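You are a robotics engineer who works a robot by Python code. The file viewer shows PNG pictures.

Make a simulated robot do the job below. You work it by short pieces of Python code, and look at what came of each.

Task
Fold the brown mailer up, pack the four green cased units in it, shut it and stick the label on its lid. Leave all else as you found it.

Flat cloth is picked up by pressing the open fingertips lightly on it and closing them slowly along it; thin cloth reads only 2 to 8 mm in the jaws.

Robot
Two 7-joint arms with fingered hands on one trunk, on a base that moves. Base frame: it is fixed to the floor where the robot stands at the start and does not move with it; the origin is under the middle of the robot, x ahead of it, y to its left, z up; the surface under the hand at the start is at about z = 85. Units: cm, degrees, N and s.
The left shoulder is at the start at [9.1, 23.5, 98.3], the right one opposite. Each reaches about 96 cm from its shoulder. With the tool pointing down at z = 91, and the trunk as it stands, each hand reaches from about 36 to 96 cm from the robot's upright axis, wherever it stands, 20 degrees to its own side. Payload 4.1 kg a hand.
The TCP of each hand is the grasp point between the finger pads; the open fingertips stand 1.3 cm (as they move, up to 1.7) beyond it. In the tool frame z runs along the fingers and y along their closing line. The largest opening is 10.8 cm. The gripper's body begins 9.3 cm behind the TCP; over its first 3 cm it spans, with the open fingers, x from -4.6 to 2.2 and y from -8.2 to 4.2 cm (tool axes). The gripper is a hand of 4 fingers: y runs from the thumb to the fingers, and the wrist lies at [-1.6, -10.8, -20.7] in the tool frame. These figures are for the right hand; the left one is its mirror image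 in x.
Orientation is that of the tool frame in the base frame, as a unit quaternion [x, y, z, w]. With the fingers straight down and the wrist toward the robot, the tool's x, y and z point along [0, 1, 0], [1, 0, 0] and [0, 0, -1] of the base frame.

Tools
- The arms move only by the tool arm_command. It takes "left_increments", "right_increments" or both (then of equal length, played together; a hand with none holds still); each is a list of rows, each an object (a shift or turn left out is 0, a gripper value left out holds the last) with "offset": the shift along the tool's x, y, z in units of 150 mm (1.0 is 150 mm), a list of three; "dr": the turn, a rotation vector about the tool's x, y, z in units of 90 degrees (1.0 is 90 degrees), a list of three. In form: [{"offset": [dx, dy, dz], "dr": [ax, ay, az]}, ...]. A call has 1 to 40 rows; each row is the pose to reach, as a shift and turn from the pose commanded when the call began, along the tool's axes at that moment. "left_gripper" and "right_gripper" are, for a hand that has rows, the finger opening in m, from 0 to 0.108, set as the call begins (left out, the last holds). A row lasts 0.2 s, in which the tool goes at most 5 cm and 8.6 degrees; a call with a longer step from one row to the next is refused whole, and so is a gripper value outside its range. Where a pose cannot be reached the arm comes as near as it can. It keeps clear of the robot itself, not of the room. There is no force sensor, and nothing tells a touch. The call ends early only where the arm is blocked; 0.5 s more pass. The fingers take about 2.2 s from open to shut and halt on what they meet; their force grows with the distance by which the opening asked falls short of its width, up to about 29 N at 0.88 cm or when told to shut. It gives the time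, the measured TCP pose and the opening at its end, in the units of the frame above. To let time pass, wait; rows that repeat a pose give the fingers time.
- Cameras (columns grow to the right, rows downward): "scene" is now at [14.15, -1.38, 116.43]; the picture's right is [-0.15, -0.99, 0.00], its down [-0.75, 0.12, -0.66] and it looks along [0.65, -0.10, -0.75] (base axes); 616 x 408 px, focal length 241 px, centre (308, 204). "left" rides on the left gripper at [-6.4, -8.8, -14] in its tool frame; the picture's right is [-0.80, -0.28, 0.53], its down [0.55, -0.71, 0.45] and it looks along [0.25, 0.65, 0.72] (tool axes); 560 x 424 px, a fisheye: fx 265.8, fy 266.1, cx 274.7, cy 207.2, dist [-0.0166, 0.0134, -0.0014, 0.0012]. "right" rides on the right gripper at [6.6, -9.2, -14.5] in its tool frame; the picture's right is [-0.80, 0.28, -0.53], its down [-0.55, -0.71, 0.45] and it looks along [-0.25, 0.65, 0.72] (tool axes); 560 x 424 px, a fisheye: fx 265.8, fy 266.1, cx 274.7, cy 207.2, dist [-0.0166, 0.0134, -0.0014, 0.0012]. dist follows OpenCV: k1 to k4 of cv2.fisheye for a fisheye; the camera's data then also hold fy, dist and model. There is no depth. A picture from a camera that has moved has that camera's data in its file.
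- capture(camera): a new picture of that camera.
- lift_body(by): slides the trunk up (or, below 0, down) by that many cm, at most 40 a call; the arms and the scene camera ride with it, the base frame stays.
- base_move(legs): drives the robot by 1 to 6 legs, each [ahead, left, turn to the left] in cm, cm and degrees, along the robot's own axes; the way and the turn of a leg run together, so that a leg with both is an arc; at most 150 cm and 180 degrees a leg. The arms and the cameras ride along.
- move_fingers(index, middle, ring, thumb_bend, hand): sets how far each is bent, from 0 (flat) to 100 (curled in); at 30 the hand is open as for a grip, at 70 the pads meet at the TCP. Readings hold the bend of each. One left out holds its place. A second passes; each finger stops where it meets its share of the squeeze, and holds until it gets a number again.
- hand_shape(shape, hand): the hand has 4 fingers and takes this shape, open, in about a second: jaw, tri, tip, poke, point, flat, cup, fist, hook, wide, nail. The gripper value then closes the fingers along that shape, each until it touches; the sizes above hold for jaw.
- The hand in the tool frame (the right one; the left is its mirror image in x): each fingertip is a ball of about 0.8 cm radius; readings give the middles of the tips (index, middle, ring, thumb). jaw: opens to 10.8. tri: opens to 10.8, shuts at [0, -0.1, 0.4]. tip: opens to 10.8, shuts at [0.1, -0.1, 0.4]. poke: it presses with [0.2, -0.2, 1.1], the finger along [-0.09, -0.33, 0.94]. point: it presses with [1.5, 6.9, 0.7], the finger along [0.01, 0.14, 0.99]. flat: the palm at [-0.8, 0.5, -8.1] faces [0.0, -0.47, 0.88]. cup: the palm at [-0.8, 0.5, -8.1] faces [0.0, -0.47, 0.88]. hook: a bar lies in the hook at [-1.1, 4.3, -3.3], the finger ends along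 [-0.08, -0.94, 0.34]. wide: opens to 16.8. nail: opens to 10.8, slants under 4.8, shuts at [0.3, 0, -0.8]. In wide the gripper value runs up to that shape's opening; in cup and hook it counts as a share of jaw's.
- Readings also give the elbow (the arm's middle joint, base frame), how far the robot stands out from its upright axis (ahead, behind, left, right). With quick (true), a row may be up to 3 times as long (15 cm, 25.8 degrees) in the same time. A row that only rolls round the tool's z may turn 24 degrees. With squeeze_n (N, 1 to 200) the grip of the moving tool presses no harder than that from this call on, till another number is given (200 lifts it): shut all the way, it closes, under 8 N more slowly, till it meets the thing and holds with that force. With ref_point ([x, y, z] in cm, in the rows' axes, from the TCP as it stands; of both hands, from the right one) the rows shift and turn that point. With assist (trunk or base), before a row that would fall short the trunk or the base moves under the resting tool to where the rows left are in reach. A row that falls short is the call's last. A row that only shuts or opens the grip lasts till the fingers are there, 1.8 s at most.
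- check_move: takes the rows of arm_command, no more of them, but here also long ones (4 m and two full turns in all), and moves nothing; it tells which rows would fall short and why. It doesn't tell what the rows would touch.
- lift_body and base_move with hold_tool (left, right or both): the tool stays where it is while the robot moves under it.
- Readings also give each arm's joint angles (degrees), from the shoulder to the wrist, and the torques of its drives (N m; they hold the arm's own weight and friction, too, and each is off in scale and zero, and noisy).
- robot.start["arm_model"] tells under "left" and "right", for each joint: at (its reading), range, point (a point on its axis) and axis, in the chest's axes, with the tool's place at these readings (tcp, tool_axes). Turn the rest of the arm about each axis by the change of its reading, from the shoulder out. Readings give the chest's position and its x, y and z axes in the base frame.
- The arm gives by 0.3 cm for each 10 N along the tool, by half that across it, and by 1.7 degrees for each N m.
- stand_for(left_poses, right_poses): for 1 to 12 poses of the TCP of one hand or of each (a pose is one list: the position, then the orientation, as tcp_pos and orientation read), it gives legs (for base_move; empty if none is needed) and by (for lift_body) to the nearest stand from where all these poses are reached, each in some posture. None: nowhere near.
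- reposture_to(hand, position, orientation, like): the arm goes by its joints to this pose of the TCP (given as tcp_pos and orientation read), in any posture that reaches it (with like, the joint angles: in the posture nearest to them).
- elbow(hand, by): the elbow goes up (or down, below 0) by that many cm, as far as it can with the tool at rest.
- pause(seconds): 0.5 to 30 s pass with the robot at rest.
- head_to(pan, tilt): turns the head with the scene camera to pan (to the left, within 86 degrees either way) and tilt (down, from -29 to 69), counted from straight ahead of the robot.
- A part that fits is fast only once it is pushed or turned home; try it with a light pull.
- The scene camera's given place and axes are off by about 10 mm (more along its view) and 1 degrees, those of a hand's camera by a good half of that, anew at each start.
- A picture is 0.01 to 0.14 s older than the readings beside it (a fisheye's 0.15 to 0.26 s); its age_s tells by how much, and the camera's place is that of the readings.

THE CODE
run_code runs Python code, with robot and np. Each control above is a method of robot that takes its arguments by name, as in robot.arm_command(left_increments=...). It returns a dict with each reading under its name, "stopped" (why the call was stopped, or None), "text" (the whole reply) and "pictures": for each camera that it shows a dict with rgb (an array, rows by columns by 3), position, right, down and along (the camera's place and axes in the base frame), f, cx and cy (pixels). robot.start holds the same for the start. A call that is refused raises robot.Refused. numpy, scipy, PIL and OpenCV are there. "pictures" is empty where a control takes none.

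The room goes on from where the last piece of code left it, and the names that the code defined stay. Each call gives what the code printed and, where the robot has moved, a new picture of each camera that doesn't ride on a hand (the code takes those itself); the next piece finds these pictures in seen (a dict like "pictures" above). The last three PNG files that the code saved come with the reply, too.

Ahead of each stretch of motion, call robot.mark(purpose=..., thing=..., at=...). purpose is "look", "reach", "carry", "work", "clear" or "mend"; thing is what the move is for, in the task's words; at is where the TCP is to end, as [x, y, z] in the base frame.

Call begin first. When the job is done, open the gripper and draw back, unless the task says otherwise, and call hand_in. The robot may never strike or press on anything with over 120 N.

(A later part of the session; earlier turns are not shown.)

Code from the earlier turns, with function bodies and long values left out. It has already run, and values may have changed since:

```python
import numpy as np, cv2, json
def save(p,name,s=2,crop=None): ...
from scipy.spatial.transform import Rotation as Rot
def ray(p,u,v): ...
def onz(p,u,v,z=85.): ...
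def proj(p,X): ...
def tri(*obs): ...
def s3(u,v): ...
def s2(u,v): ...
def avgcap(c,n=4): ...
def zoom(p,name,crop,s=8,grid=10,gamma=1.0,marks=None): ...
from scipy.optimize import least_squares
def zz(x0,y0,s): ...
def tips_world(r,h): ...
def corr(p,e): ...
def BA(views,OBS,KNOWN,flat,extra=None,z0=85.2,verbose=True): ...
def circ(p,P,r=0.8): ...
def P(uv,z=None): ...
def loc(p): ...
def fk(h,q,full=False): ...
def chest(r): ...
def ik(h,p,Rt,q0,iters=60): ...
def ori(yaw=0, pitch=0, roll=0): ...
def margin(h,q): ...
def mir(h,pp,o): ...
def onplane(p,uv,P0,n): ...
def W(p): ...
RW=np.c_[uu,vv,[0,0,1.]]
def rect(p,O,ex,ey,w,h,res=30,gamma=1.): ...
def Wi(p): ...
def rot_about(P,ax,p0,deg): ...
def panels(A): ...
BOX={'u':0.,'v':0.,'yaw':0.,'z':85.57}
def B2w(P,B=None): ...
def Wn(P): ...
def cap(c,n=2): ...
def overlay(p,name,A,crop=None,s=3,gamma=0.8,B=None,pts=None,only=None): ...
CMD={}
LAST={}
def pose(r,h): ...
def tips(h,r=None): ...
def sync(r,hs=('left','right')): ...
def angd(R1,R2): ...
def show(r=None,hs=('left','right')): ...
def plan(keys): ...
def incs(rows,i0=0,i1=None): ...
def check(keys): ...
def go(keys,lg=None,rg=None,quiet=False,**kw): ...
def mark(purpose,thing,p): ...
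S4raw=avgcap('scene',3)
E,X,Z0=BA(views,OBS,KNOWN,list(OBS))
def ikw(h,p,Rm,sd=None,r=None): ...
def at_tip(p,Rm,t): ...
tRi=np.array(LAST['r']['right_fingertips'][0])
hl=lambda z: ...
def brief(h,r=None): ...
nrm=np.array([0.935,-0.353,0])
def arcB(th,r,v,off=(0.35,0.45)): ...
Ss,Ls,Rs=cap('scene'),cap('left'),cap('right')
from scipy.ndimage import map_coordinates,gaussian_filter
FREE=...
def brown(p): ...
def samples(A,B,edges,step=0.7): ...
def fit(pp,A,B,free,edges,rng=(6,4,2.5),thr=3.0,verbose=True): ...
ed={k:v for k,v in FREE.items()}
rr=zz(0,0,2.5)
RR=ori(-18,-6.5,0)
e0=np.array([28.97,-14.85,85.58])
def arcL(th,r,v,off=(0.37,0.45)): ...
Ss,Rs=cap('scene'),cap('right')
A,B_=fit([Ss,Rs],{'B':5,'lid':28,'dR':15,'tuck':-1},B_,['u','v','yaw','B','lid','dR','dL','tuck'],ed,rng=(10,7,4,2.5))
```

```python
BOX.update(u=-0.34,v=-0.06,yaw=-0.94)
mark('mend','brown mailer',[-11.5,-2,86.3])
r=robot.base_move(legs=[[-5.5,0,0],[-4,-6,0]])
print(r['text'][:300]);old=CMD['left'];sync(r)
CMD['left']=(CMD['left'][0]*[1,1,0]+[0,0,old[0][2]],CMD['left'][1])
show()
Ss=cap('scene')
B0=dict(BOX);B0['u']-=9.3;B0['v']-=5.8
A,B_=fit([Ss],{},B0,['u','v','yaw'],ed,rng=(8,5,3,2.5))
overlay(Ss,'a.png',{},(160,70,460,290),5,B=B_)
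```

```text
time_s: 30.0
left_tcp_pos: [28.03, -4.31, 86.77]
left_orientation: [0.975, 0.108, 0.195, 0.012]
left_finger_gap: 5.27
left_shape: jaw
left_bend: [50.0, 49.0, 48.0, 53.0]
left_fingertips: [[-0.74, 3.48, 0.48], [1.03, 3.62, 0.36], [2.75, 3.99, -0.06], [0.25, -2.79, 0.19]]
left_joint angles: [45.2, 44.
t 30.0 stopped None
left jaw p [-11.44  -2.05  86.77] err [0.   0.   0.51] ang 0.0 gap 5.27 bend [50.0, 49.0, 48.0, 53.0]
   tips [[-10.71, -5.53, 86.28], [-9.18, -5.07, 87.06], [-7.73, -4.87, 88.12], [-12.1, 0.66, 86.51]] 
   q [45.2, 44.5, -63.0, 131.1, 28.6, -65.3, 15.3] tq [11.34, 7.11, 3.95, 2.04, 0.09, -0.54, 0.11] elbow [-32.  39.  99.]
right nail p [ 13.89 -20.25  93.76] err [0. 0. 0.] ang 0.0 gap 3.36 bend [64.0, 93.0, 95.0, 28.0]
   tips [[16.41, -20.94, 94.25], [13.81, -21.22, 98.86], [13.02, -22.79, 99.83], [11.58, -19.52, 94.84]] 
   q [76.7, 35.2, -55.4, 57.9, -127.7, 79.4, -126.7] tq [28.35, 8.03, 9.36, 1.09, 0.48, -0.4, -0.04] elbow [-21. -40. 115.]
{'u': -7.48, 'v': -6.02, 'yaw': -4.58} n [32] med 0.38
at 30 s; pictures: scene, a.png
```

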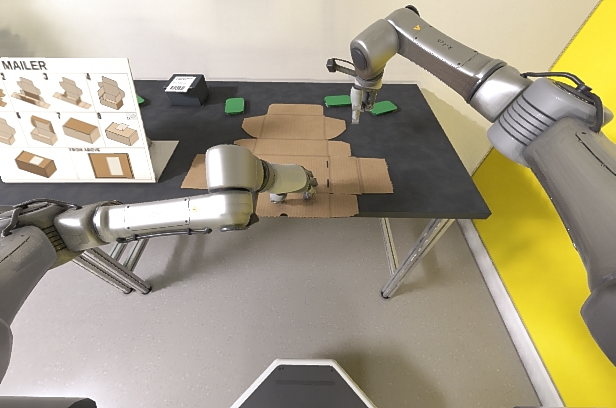

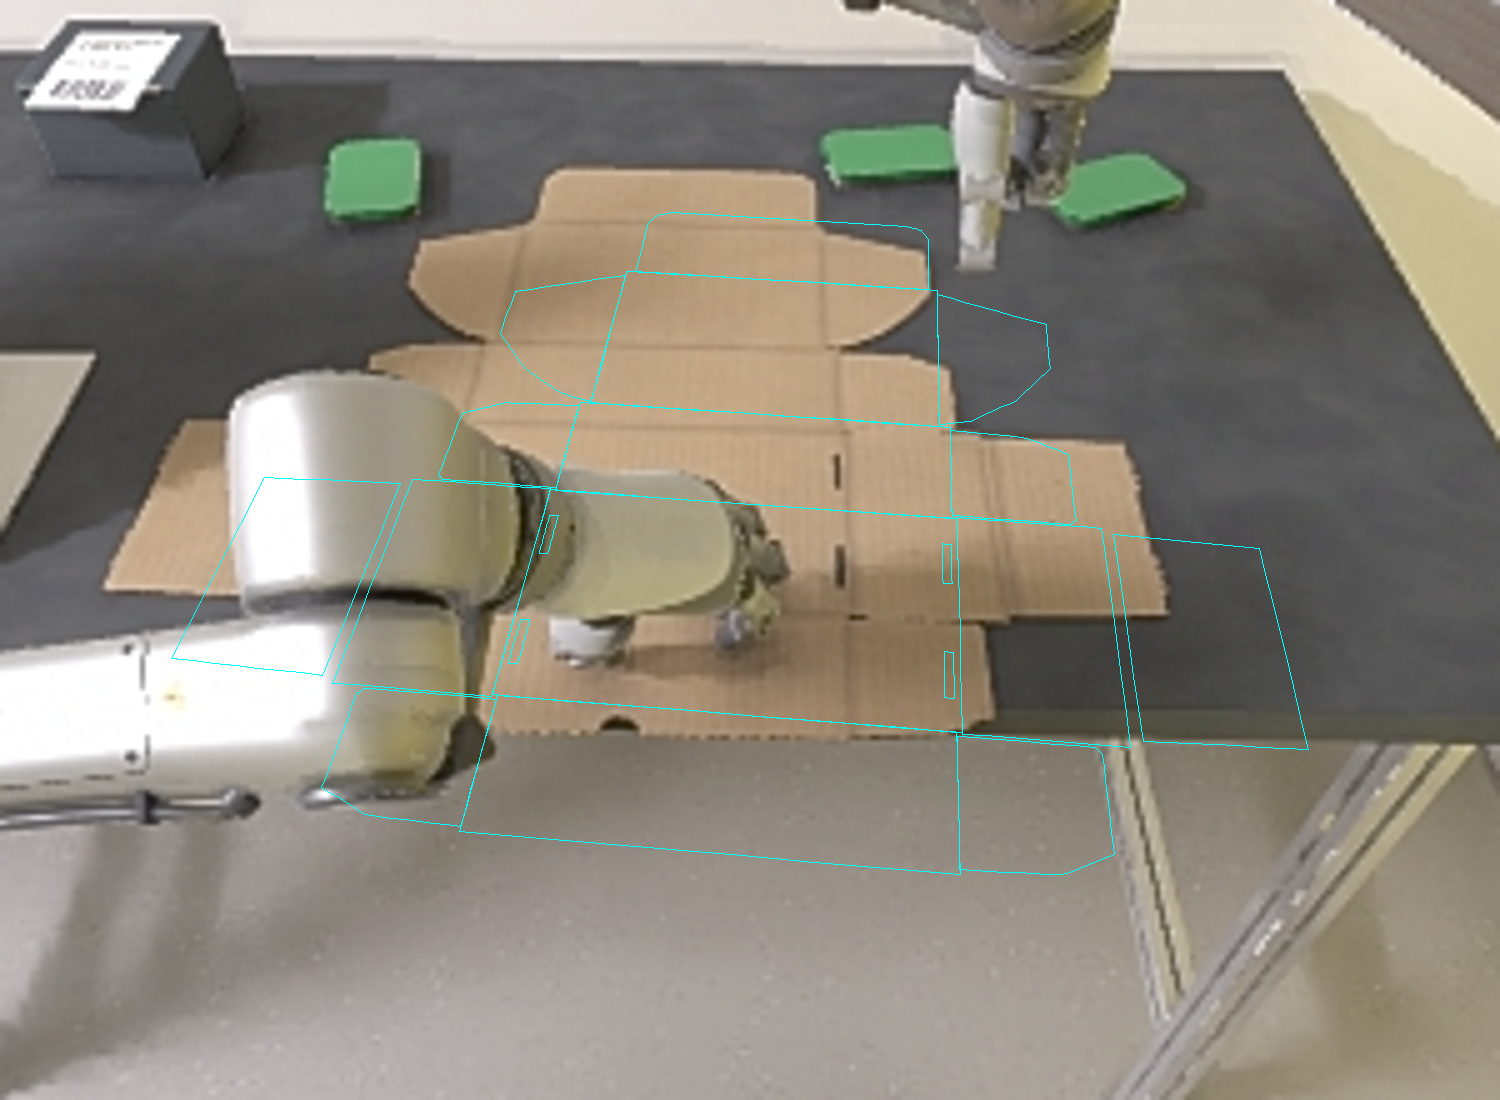

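```python
A,B_=fit([Ss],{},BOX,['u','v','yaw'],ed,rng=(5,3,2.5));BOX.update(B_)
RLh=ori(-85,2,10)
tL=np.array([[-0.75,3.84,0.43],[0.95,3.81,0.42],[2.75,3.99,-0.06],[0.43,-3.84,0.33]])
print((tL@RLh.T))
def hl(u,v,z,Rm=None):
    Rm=RLh if Rm is None else Rm
    return (np.array([u,v,z-(tL[[0,3]]@Rm.T)[:,2].mean()]),Rm)
mark('reach','brown mailer: floor panel and front wall',[1.5,3,86.3])
p0=CMD['left'][0]
keys=[{'L':(p0+[1.5,0.5,2.5],None),'R':([11,-22,98],None),'s':4.5},{'L':hl(0.5,2.5,88.5),'R':([0,-28,106],ori(0,0))},{'L':hl(1.5,3,86.9),'R':([-1,-29,106.5],None),'s':2},{'L':hl(1.5,3,85.7),'s':0.6}]
r=go(keys,lg=6.3)
Rf=ori(25,12,0);pp=np.array([-16,-30,104.])
q,e1,e2,pj=ikw('right',pp,Rf);print(q.round(),e1,e2,pj[3].round(),pj[5].round())
for yaw,pit,v0 in [(25,12,-3),(15,12,-3),(20,8,0),(20,18,-3)]:
    Rm=ori(yaw,pit);print(yaw,pit,v0,[ (x.round() if hasattr(x,'round') else x) for x in ikw('right',np.array([-17.5,v0,84])-Rm@[-1,11.4,-2.1],Rm)[:3]])
```

```text
{'u': -0.69, 'v': -0.37, 'yaw': -0.62} n [237] med 0.26
[[-0.33 -3.9  -0.42]
 [ 1.34 -3.71 -0.12]
 [ 3.03 -3.72  0.68]
 [ 0.15  3.86 -0.38]]
t 32.2 stopped None
left jaw p [ 1.42  3.18 86.6 ] err [-0.08  0.18  0.5 ] ang 0.4 gap 6.21 bend [47.0, 47.0, 47.0, 47.0]
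   tips [[1.14, -0.81, 86.23], [2.83, -0.66, 86.51], [4.47, -0.52, 87.28], [1.56, 7.21, 86.23]] 
   q [60.7, 47.5, -60.1, 99.3, 84.7, -52.6, -31.0] tq [21.29, 8.43, 8.71, 1.51, -0.62, 0.43, -0.11] elbow [-27.  38. 108.]
right nail p [ -0.97 -28.83 106.77] err [0.03 0.17 0.27] ang 0.2 gap 3.36 bend [64.0, 93.0, 95.0, 28.0]
   tips [[1.56, -28.72, 107.55], [-1.34, -29.78, 111.86], [-1.71, -31.51, 112.8], [-3.5, -28.85, 107.57]] 
   q [72.2, 65.1, -46.9, 100.3, -113.5, 83.4, -132.0] tq [21.32, 7.82, 10.59, -1.79, 0.35, -0.65, -0.14] elbow [-31. -57. 120.]
[ 33.  85. -29. 143.  53. -61.  56.] 5.5692160090307405 6.783246579084733 [-47. -67. 116.] [-26. -40. 122.]
25 12 -3 [array([  9.,  22., -67., 137., -19., -86.,  46.]), np.float64(0.0), np.float64(0.0)]
15 12 -3 [array([ -0.,   8., -63., 132., -32., -89.,  40.]), np.float64(0.0), np.float64(0.0)]
20 8 0 [array([  9.,  10., -67., 133., -22., -96.,  44.]), np.float64(0.0), np.float64(0.0)]
20 18 -3 [array([  2.,  18., -66., 132., -32., -78.,  47.]), np.float64(0.0), np.float64(0.0)]
at 32 s; pictures: scene
```

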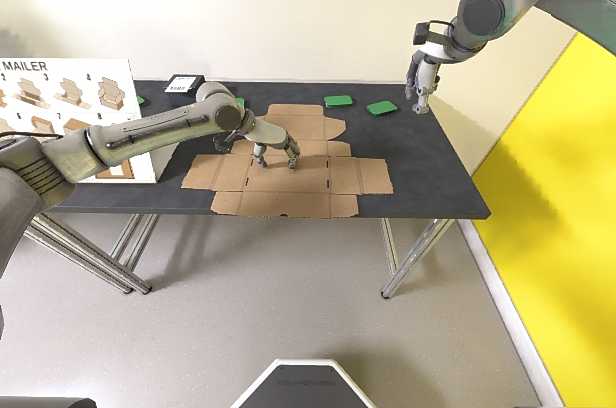

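```python
def quat(Rm): return Rot.from_matrix(RW@Rm).as_quat().tolist()
Rf=ori(22,12,0);pp=np.array([-8,-21,100.])
q,e1,e2,pj=ikw('right',pp,Rf);print(q.round(),e1,e2,pj[3].round(),pj[5].round())
mark('reach','brown mailer: front wall',[-28,-9,80])
try:
    r=robot.reposture_to(hand='right',position=W(pp).tolist(),orientation=quat(Rf),like=q.tolist())
    print(r['text'][:200])
    r=robot.hand_shape(shape='flat',hand='right');sync(r,['right']);show()
    print(r['right_fingertips'])
except robot.Refused as e: print('refused',e)
Ss,Ls,Rs=cap('scene'),cap('left'),cap('right')
overlay(Ss,'a.png',None,(200,30,500,260),5,pts=tips('right'))
overlay(Ls,'b.png',None,None,2.5,pts=tips('right'))
overlay(Rs,'c.png',{},None,2.5,pts=tips('right'))
```

```text
[ 55.  65. -56. 138.  38. -71.  66.] 3.275440170573378e-14 8.784143607948169e-14 [-34. -59. 111.] [-21. -28. 118.]
time_s: 36.1
left_tcp_pos: [41.5, -1.04, 86.68]
left_orientation: [0.996, -0.024, 0.089, 0.017]
left_finger_gap: 6.22
left_shape: jaw
left_bend: [47.0, 47.0, 47.0, 47.0]
left_fingertips: [[-0.73, 3.93
t 37.0 stopped None
left jaw p [ 1.45  3.07 86.68] err [-0.05  0.07  0.58] ang 0.3 gap 6.2 bend [47.0, 47.0, 47.0, 47.0]
   tips [[1.15, -0.91, 86.3], [2.84, -0.78, 86.58], [4.48, -0.64, 87.35], [1.6, 7.1, 86.32]] 
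   q [60.9, 47.5, -60.1, 99.2, 84.8, -52.8, -31.0] tq [20.1, 7.33, 9.2, 1.57, -0.32, 0.41, 0.12] elbow [-27.  38. 108.]
right flat p [ -7.87 -21.    99.97] err [0. 0. 0.] ang 0.0 gap 10.36 bend [7.0, 2.0, 7.0, 31.0]
   tips [[0.09, -16.5, 103.94], [2.39, -18.03, 103.98], [1.87, -20.81, 103.7], [-4.32, -18.09, 103.58]] 
   q [54.1, 64.1, -54.0, 138.0, 38.5, -71.7, 64.8] tq [17.1, 9.22, 10.12, 0.64, -1.58, 0.47, -0.04] elbow [-34. -59. 111.]
[[1.15, 9.7, -2.02], [-1.13, 11.22, -1.74], [-3.51, 9.67, -1.78], [1.35, 5.04, -2.63]]
at 37 s; pictures: scene, a.png, b.png, c.png
```

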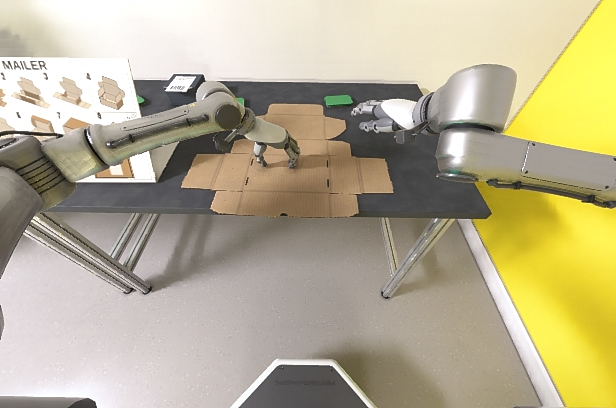

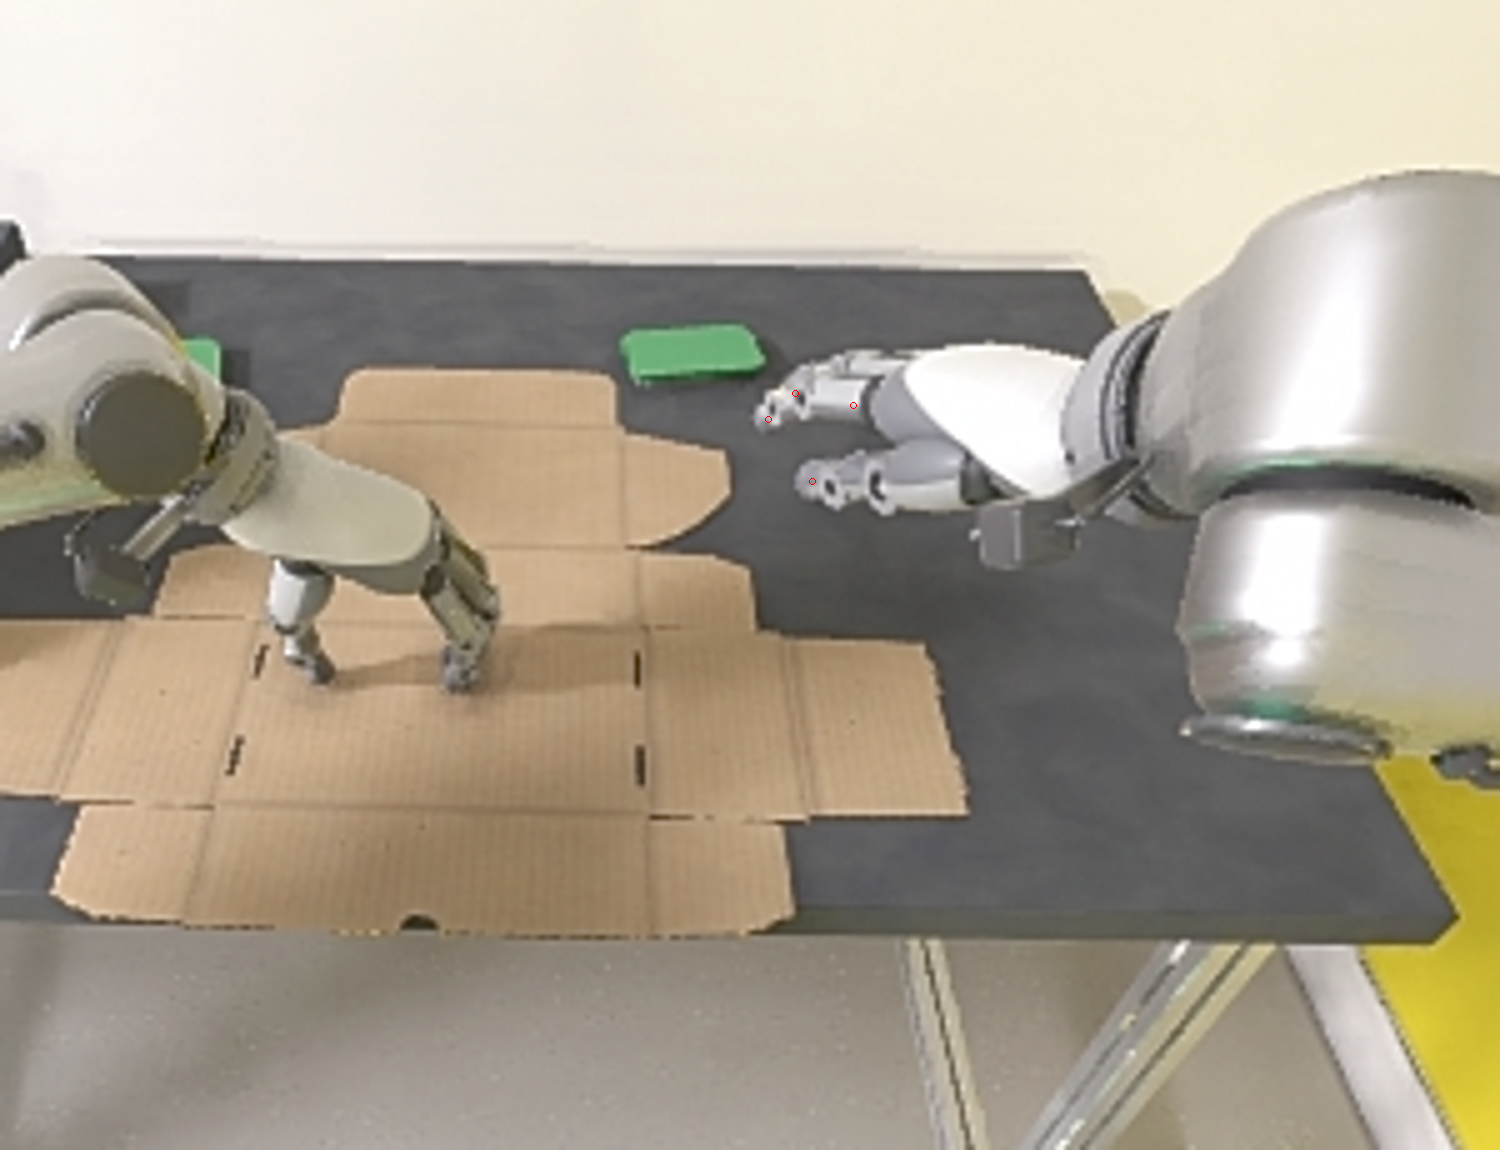

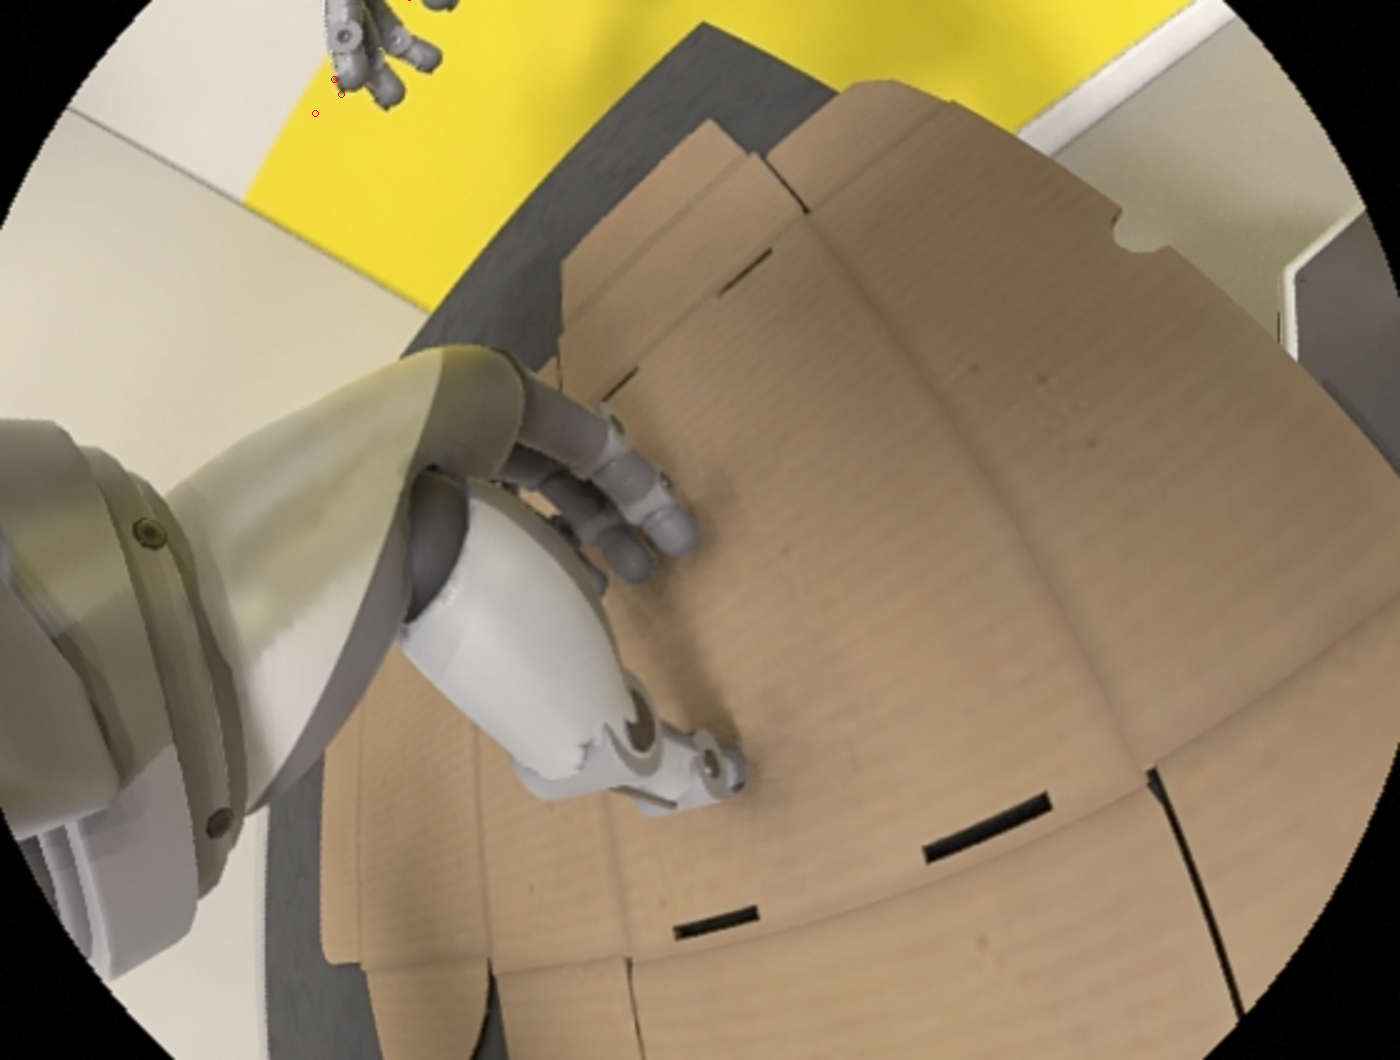

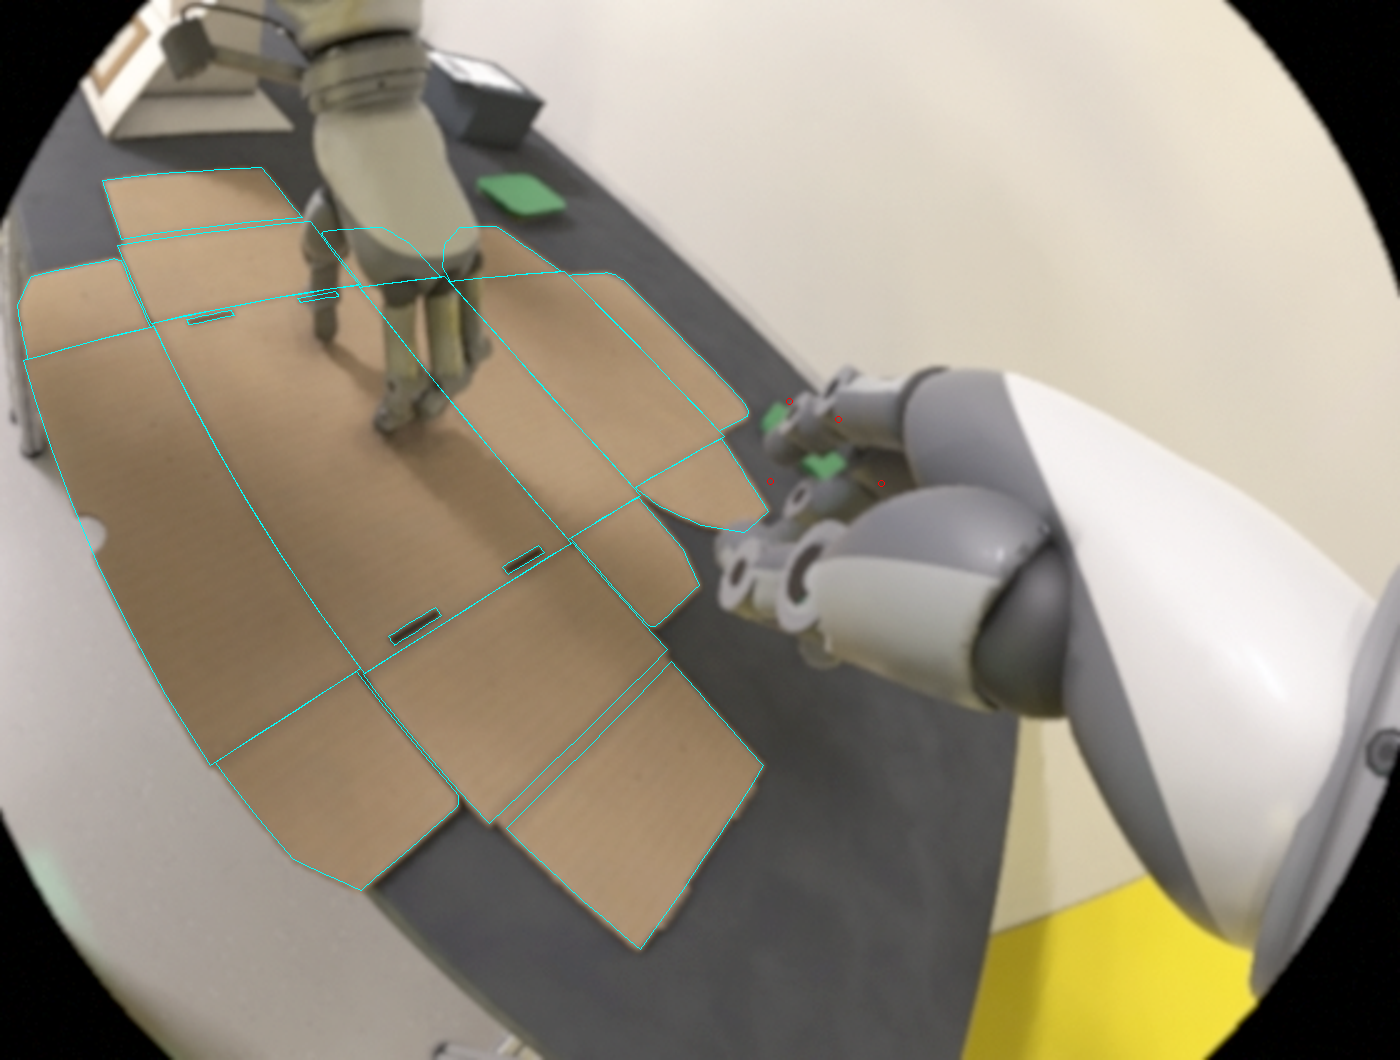

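```python
def read():
    r=robot.capture(camera='scene');LAST['r']=r;return r
r=read();print(r['time_s'],r['right_fingertips'],r['right_bend'])
Ss,Ls,Rs=cap('scene'),cap('left'),cap('right')
overlay(Ss,'a.png',None,(320,50,470,160),8,pts=tips('right'))
overlay(Rs,'c.png',None,(200,80,560,360),3.5,pts=tips('right'))
```

```text
Traceback (most recent call last):
  File "code33", line 4, in <module>
    r=read();print(r['time_s'],r['right_fingertips'],r['right_bend'])
                   ~^^^^^^^^^^
KeyError: 'time_s'
at 37 s; pictures: none, as the robot has not moved
```

```python
tF=np.array([-1.1,11.4,-2.1])
Rf=ori(20,14,0)
keys=[{'R':at_tip([-10,-9,95],Rf,tF)},{'R':at_tip([-17.5,-5,89.5],Rf,tF)},{'R':at_tip([-19.3,-4.5,86],Rf,tF),'s':2.5}]
c=check(keys)
if 'every row' in c['text']:
    r=go(keys);print(r['right_fingertips'])
    Ss,Ls,Rs=cap('scene'),cap('left'),cap('right')
    overlay(Ss,'a.png',None,(200,100,500,330),5,pts=tips('right'))
    overlay(Ls,'b.png',None,None,2.5,pts=tips('right'))
    overlay(Rs,'c.png',{},None,2.5,pts=tips('right'))
```

```text
10 rows: every row is in reach
right fingertips at the last pose, as now bent (base frame): [[17.8, -3.7, 85.5], [19.8, -5.7, 85.7], [18.8, -8.2, 85.3], [13.2, -4.5, 85.0]]
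t 39.7 stopped None
right flat p [-29.71  -6.86  81.13] err [-0.11  0.21 -0.07] ang 0.3 gap 10.36 bend [0.0, 0.0, 0.0, 70.0]
   tips [[-21.24, -2.39, 86.17], [-19.24, -4.33, 85.9], [-19.52, -6.95, 86.23], [-26.03, -4.09, 85.33]] 
   q [2.0, 16.3, -67.1, 139.0, -29.4, -88.6, 41.9] tq [5.93, -2.2, 2.62, 6.48, -1.16, 0.7, -0.09] elbow [-57. -38.  79.]
[[1.35, 10.42, -2.6], [-1.15, 11.54, -2.03], [-3.52, 10.51, -2.62], [1.36, 5.28, -3.01]]
at 40 s; pictures: scene, a.png, b.png, c.png
```

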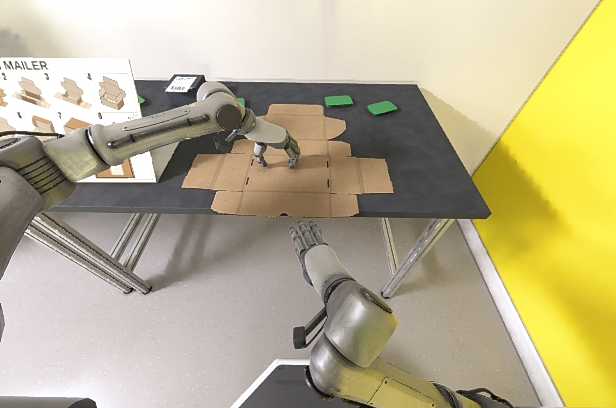

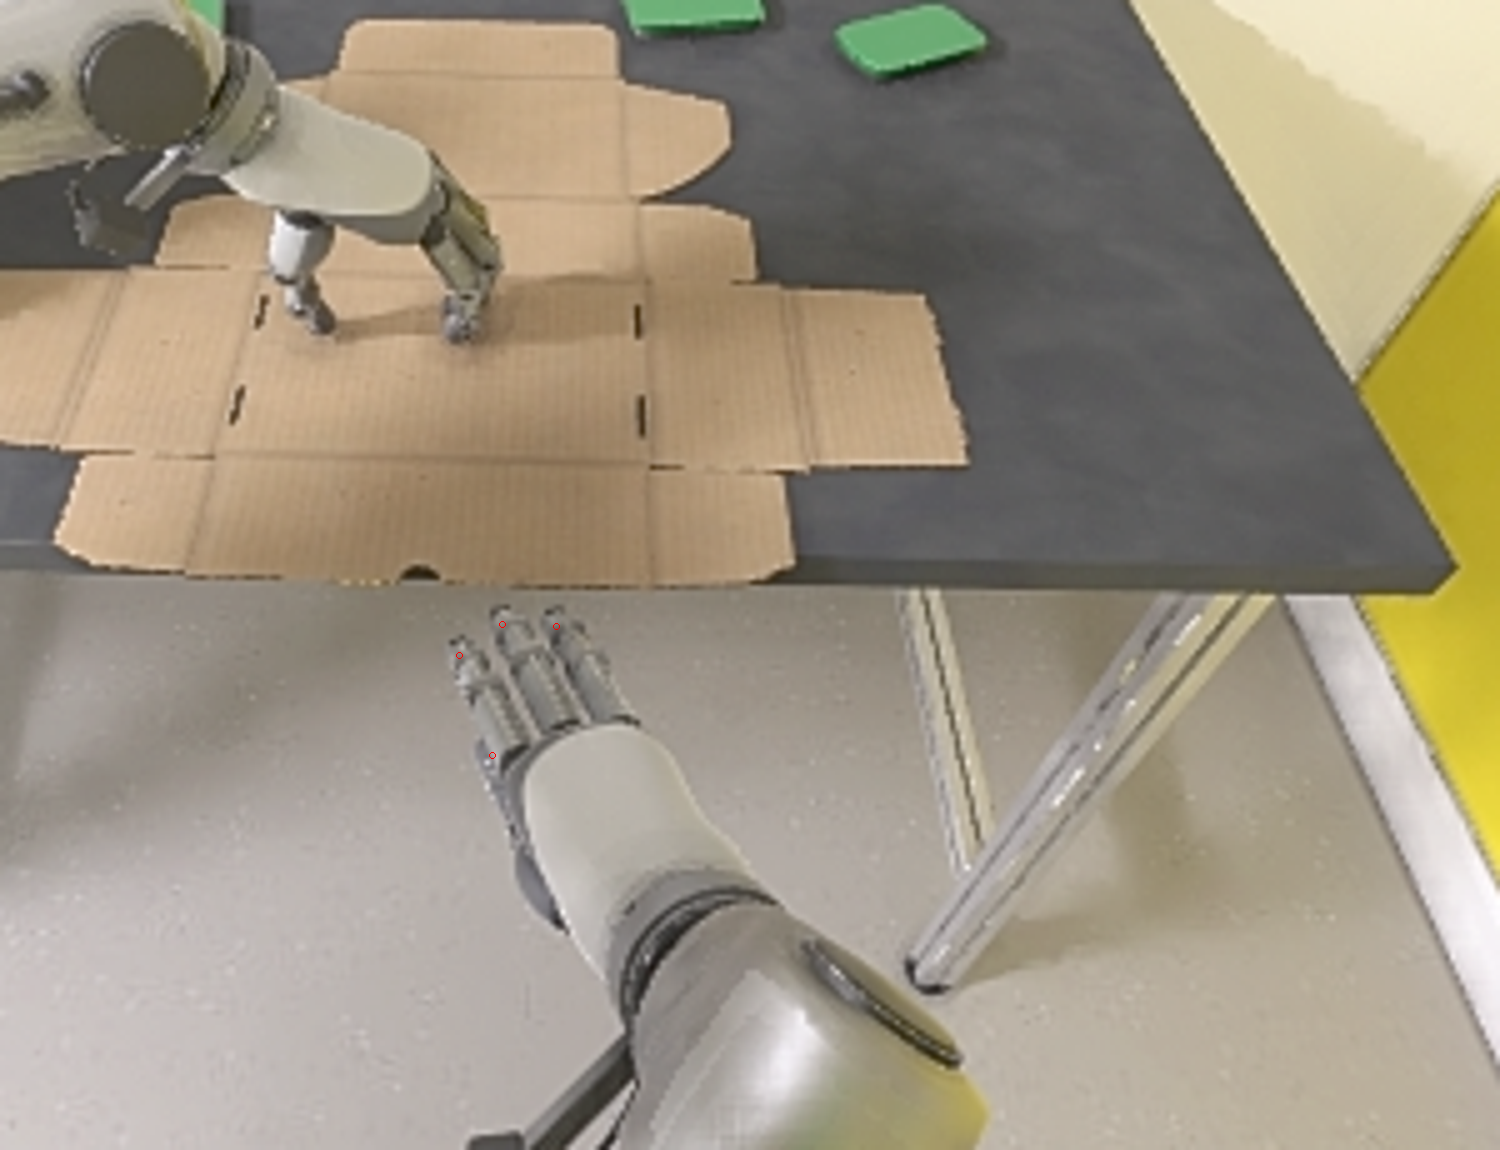

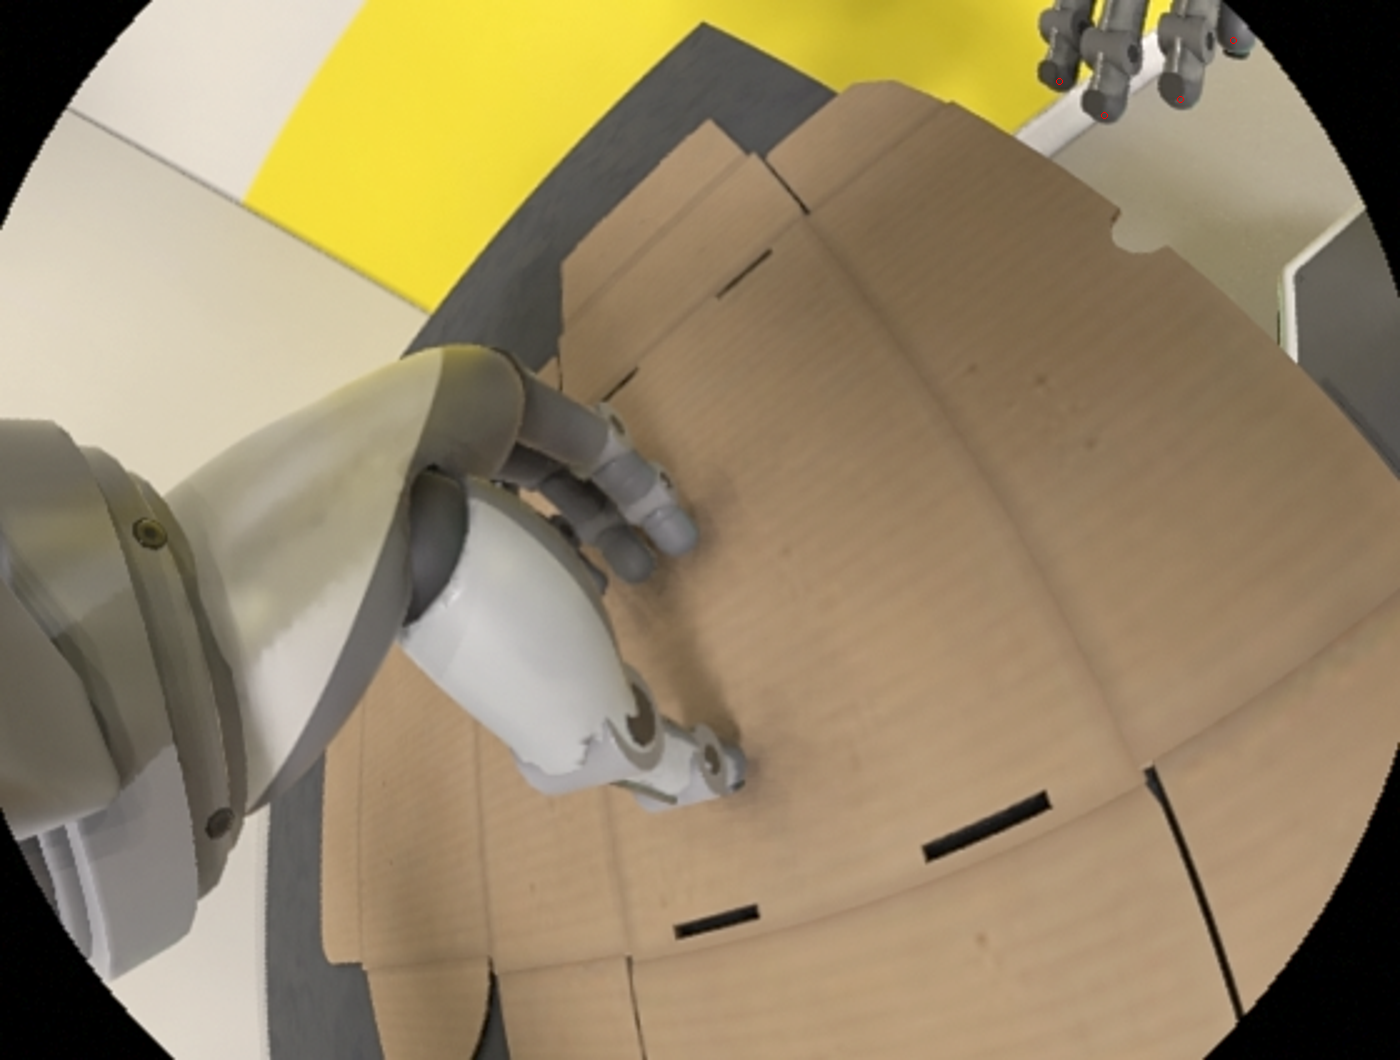

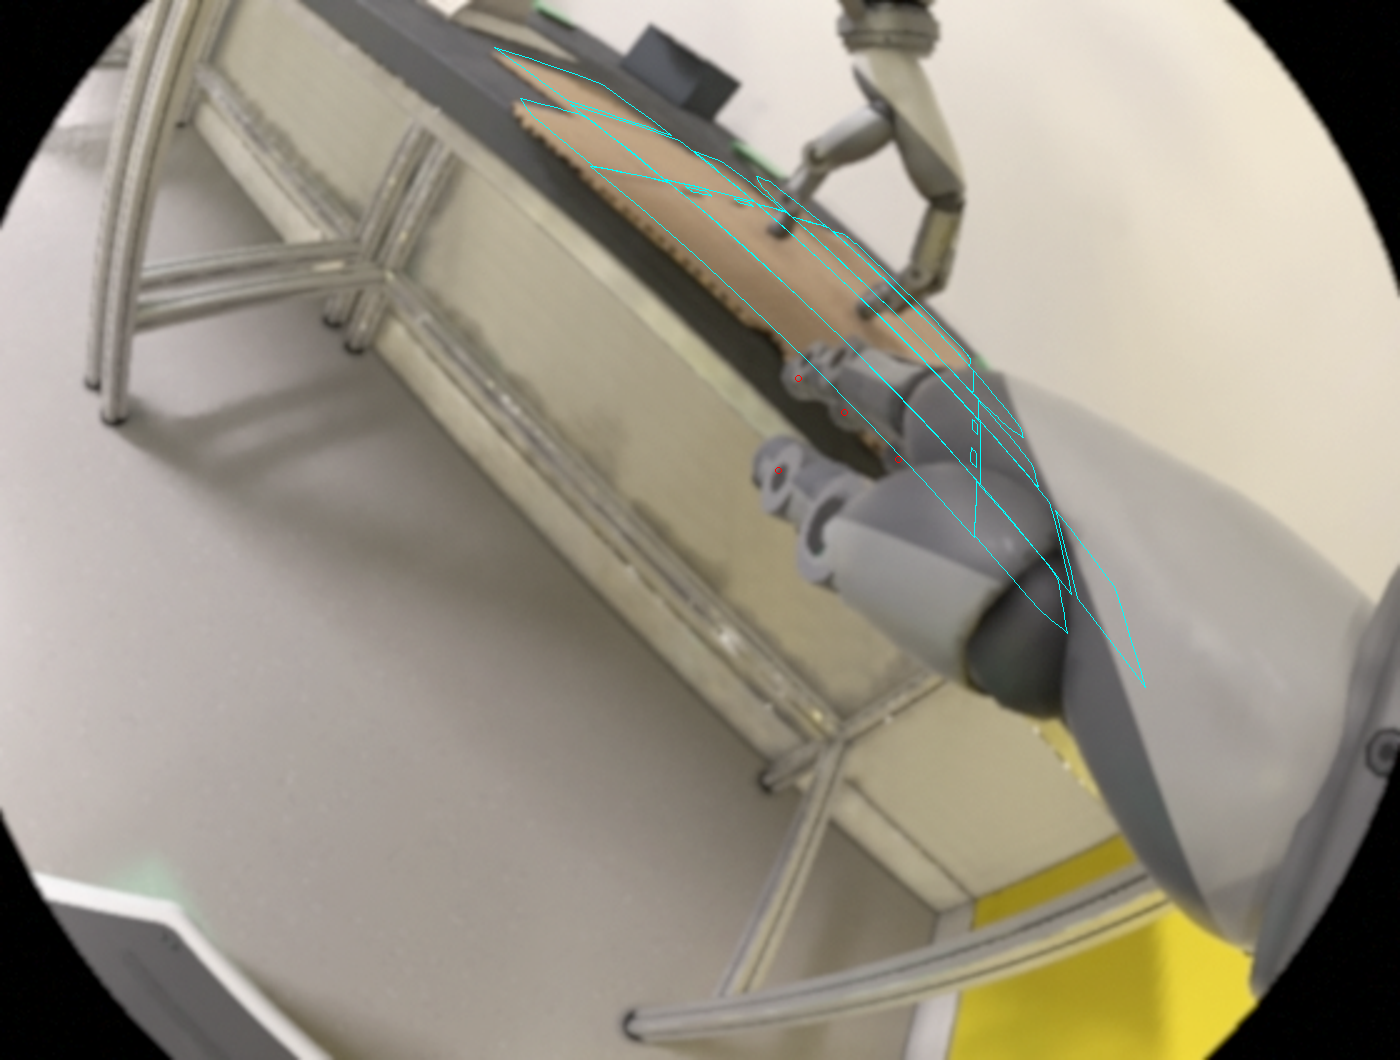

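```python
tF=np.array([-1.15,11.54,-2.03])
def arcF(th,r,v=-4.5,n=0.9):
    t=np.radians(th);h=BOX['u']-7.8
    return np.array([h-r*np.cos(t)-n*np.sin(t),v,85.4+r*np.sin(t)-n*np.cos(t)])
mark('work','brown mailer: front wall',at_tip(arcF(120,6.3),Rf,tF)[0])
keys=[{'R':at_tip([-18,-4.5,83.9],Rf,tF),'s':2},{'R':at_tip([-15.75,-4.5,83.9],Rf,tF),'s':1.3}]
keys+=[{'R':at_tip(arcF(th,rr_),Rf,tF)} for th,rr_ in [(4,7.25),(14,7.1),(25,6.7),(37,6.4),(49,6.3),(61,6.3),(73,6.3),(85,6.3),(96,6.3),(106,6.3),(114,6.3),(120,6.3)]]
c=check(keys)
if 'every row' in c['text']:
    r=go(keys);brief('left');print(r['right_fingertips'])
    Ss,Ls=cap('scene',1),cap('left',1)
    overlay(Ss,'a.png',{'F':120},(170,100,420,270),6)
    overlay(Ls,'b.png',{'F':120},None,2.5,pts=tips('right'))
```

```text
16 rows: every row is in reach
right fingertips at the last pose, as now bent (base frame): [[31.2, -5.3, 91.7], [32.9, -7.5, 91.4], [32.3, -10.0, 91.7], [26.2, -6.2, 90.8]]
t 43.4 stopped None
right flat p [-16.69  -7.17  86.53] err [-0.11 -0.09 -0.01] ang 0.4 gap 10.36 bend [0.0, 0.0, 0.0, 70.0]
   tips [[-8.19, -2.71, 91.54], [-6.28, -4.72, 91.92], [-6.36, -7.14, 91.64], [-12.98, -4.42, 90.71]] 
   q [19.1, 12.6, -49.1, 132.6, -8.2, -93.4, 37.6] tq [14.54, -2.99, 4.81, 6.28, -1.65, 1.64, -0.1] elbow [-44. -35.  82.]
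left err [0.01 0.21 0.75] ang 0.40 idx [ 1.07 -0.71 86.45] th [ 1.56  7.24 86.5 ] ft [-0.86, 3.85, 0.38] [0.36, -4.02, 0.29] tq [18.99, 8.01, 7.74, 2.63, 0.01, 0.17, 0.11]
[[1.35, 10.42, -2.6], [-1.18, 11.6, -2.72], [-3.43, 10.67, -2.67], [1.36, 5.28, -3.01]]
at 43 s; pictures: scene, a.png, b.png
```

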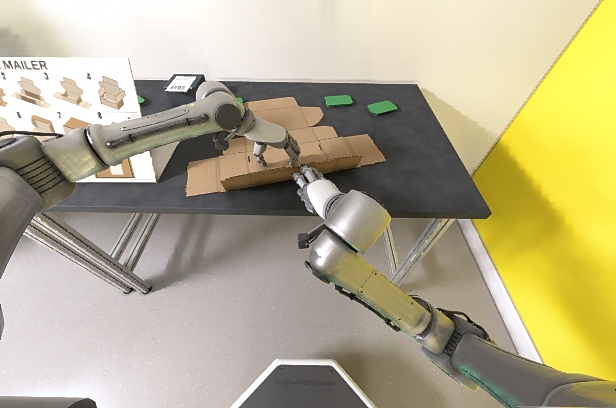

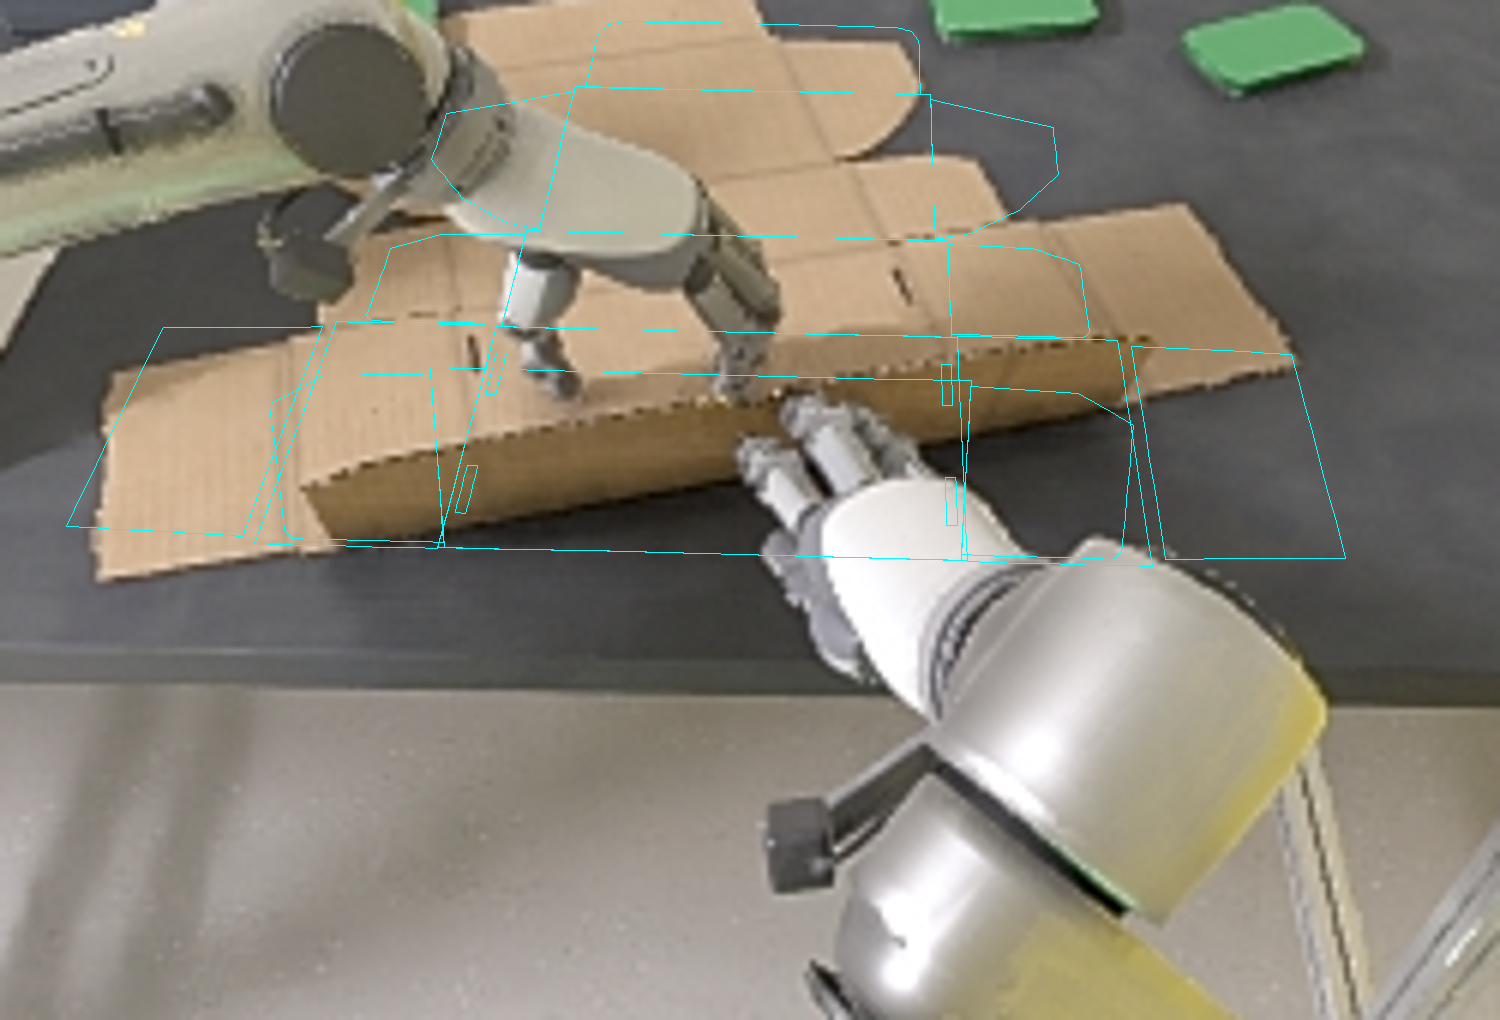

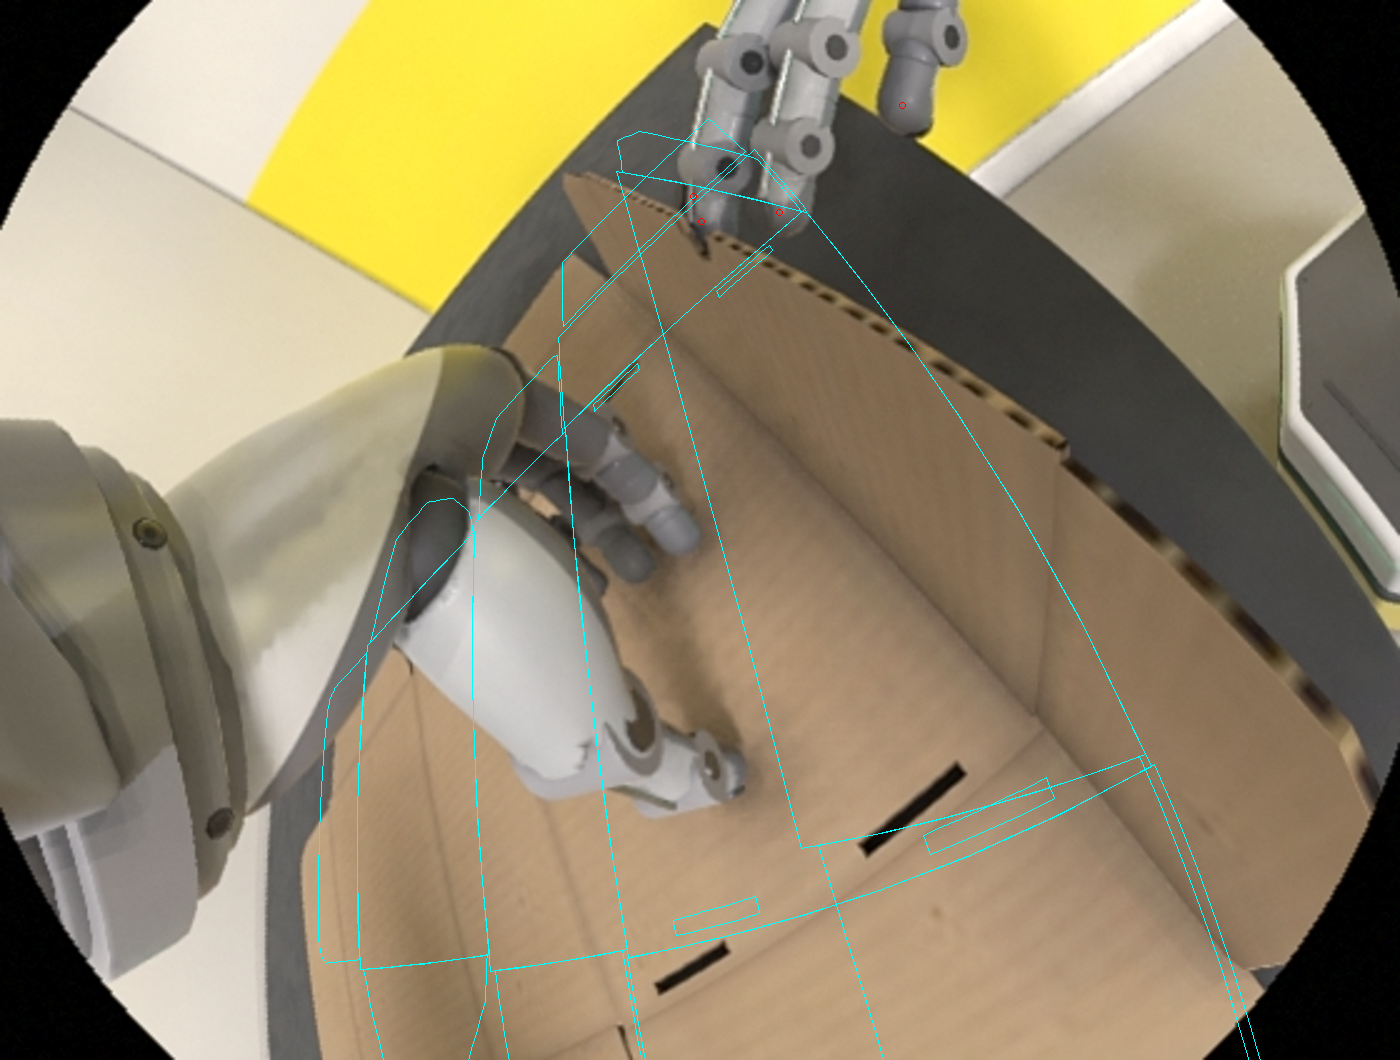

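```python
Ss,Ls,Rs=cap('scene'),cap('left'),cap('right')
z1=zz(170,100,6)
print([Wi(onz(Ss,*z1(*p),85.52)) for p in [(97,581),(113,377),(1188,204),(1294,364),(472,337),(896,270)]])
B0=dict(BOX,u=2.2,v=0.5,yaw=15)
A,B_=fit([Ss],{'F':75},B0,['u','v','yaw'],{k:v for k,v in ed.items() if k[:2] not in('F','eF')},rng=(10,7,4,2.5))
A,B_=fit([Ss,Ls],A,B_,['F'],{'F':[1],'eFL':[2,3,4],'eFR':[2,3,4]},rng=(6,4,2.5),thr=1.5)
overlay(Ss,'a.png',A,(170,60,420,230),6,B=B_)
overlay(Ls,'b.png',A,None,2.5,B=B_)
overlay(Rs,'c.png',A,None,2.5,B=B_)
```

```text
[array([-10.63,  26.44,  85.52]), array([ 2.84, 30.13, 85.52]), array([ 19.08, -26.16,  85.52]), array([  5.34, -29.66,  85.52]), array([ 6.38, 12.68, 85.52]), array([12.55, -9.35, 85.52])]
{'u': 4.17, 'v': 0.12, 'yaw': 15.81} n [171] med 0.29
{'F': 66.24} n [46, 58] med 0.37
at 43 s; pictures: a.png, b.png, c.png
```

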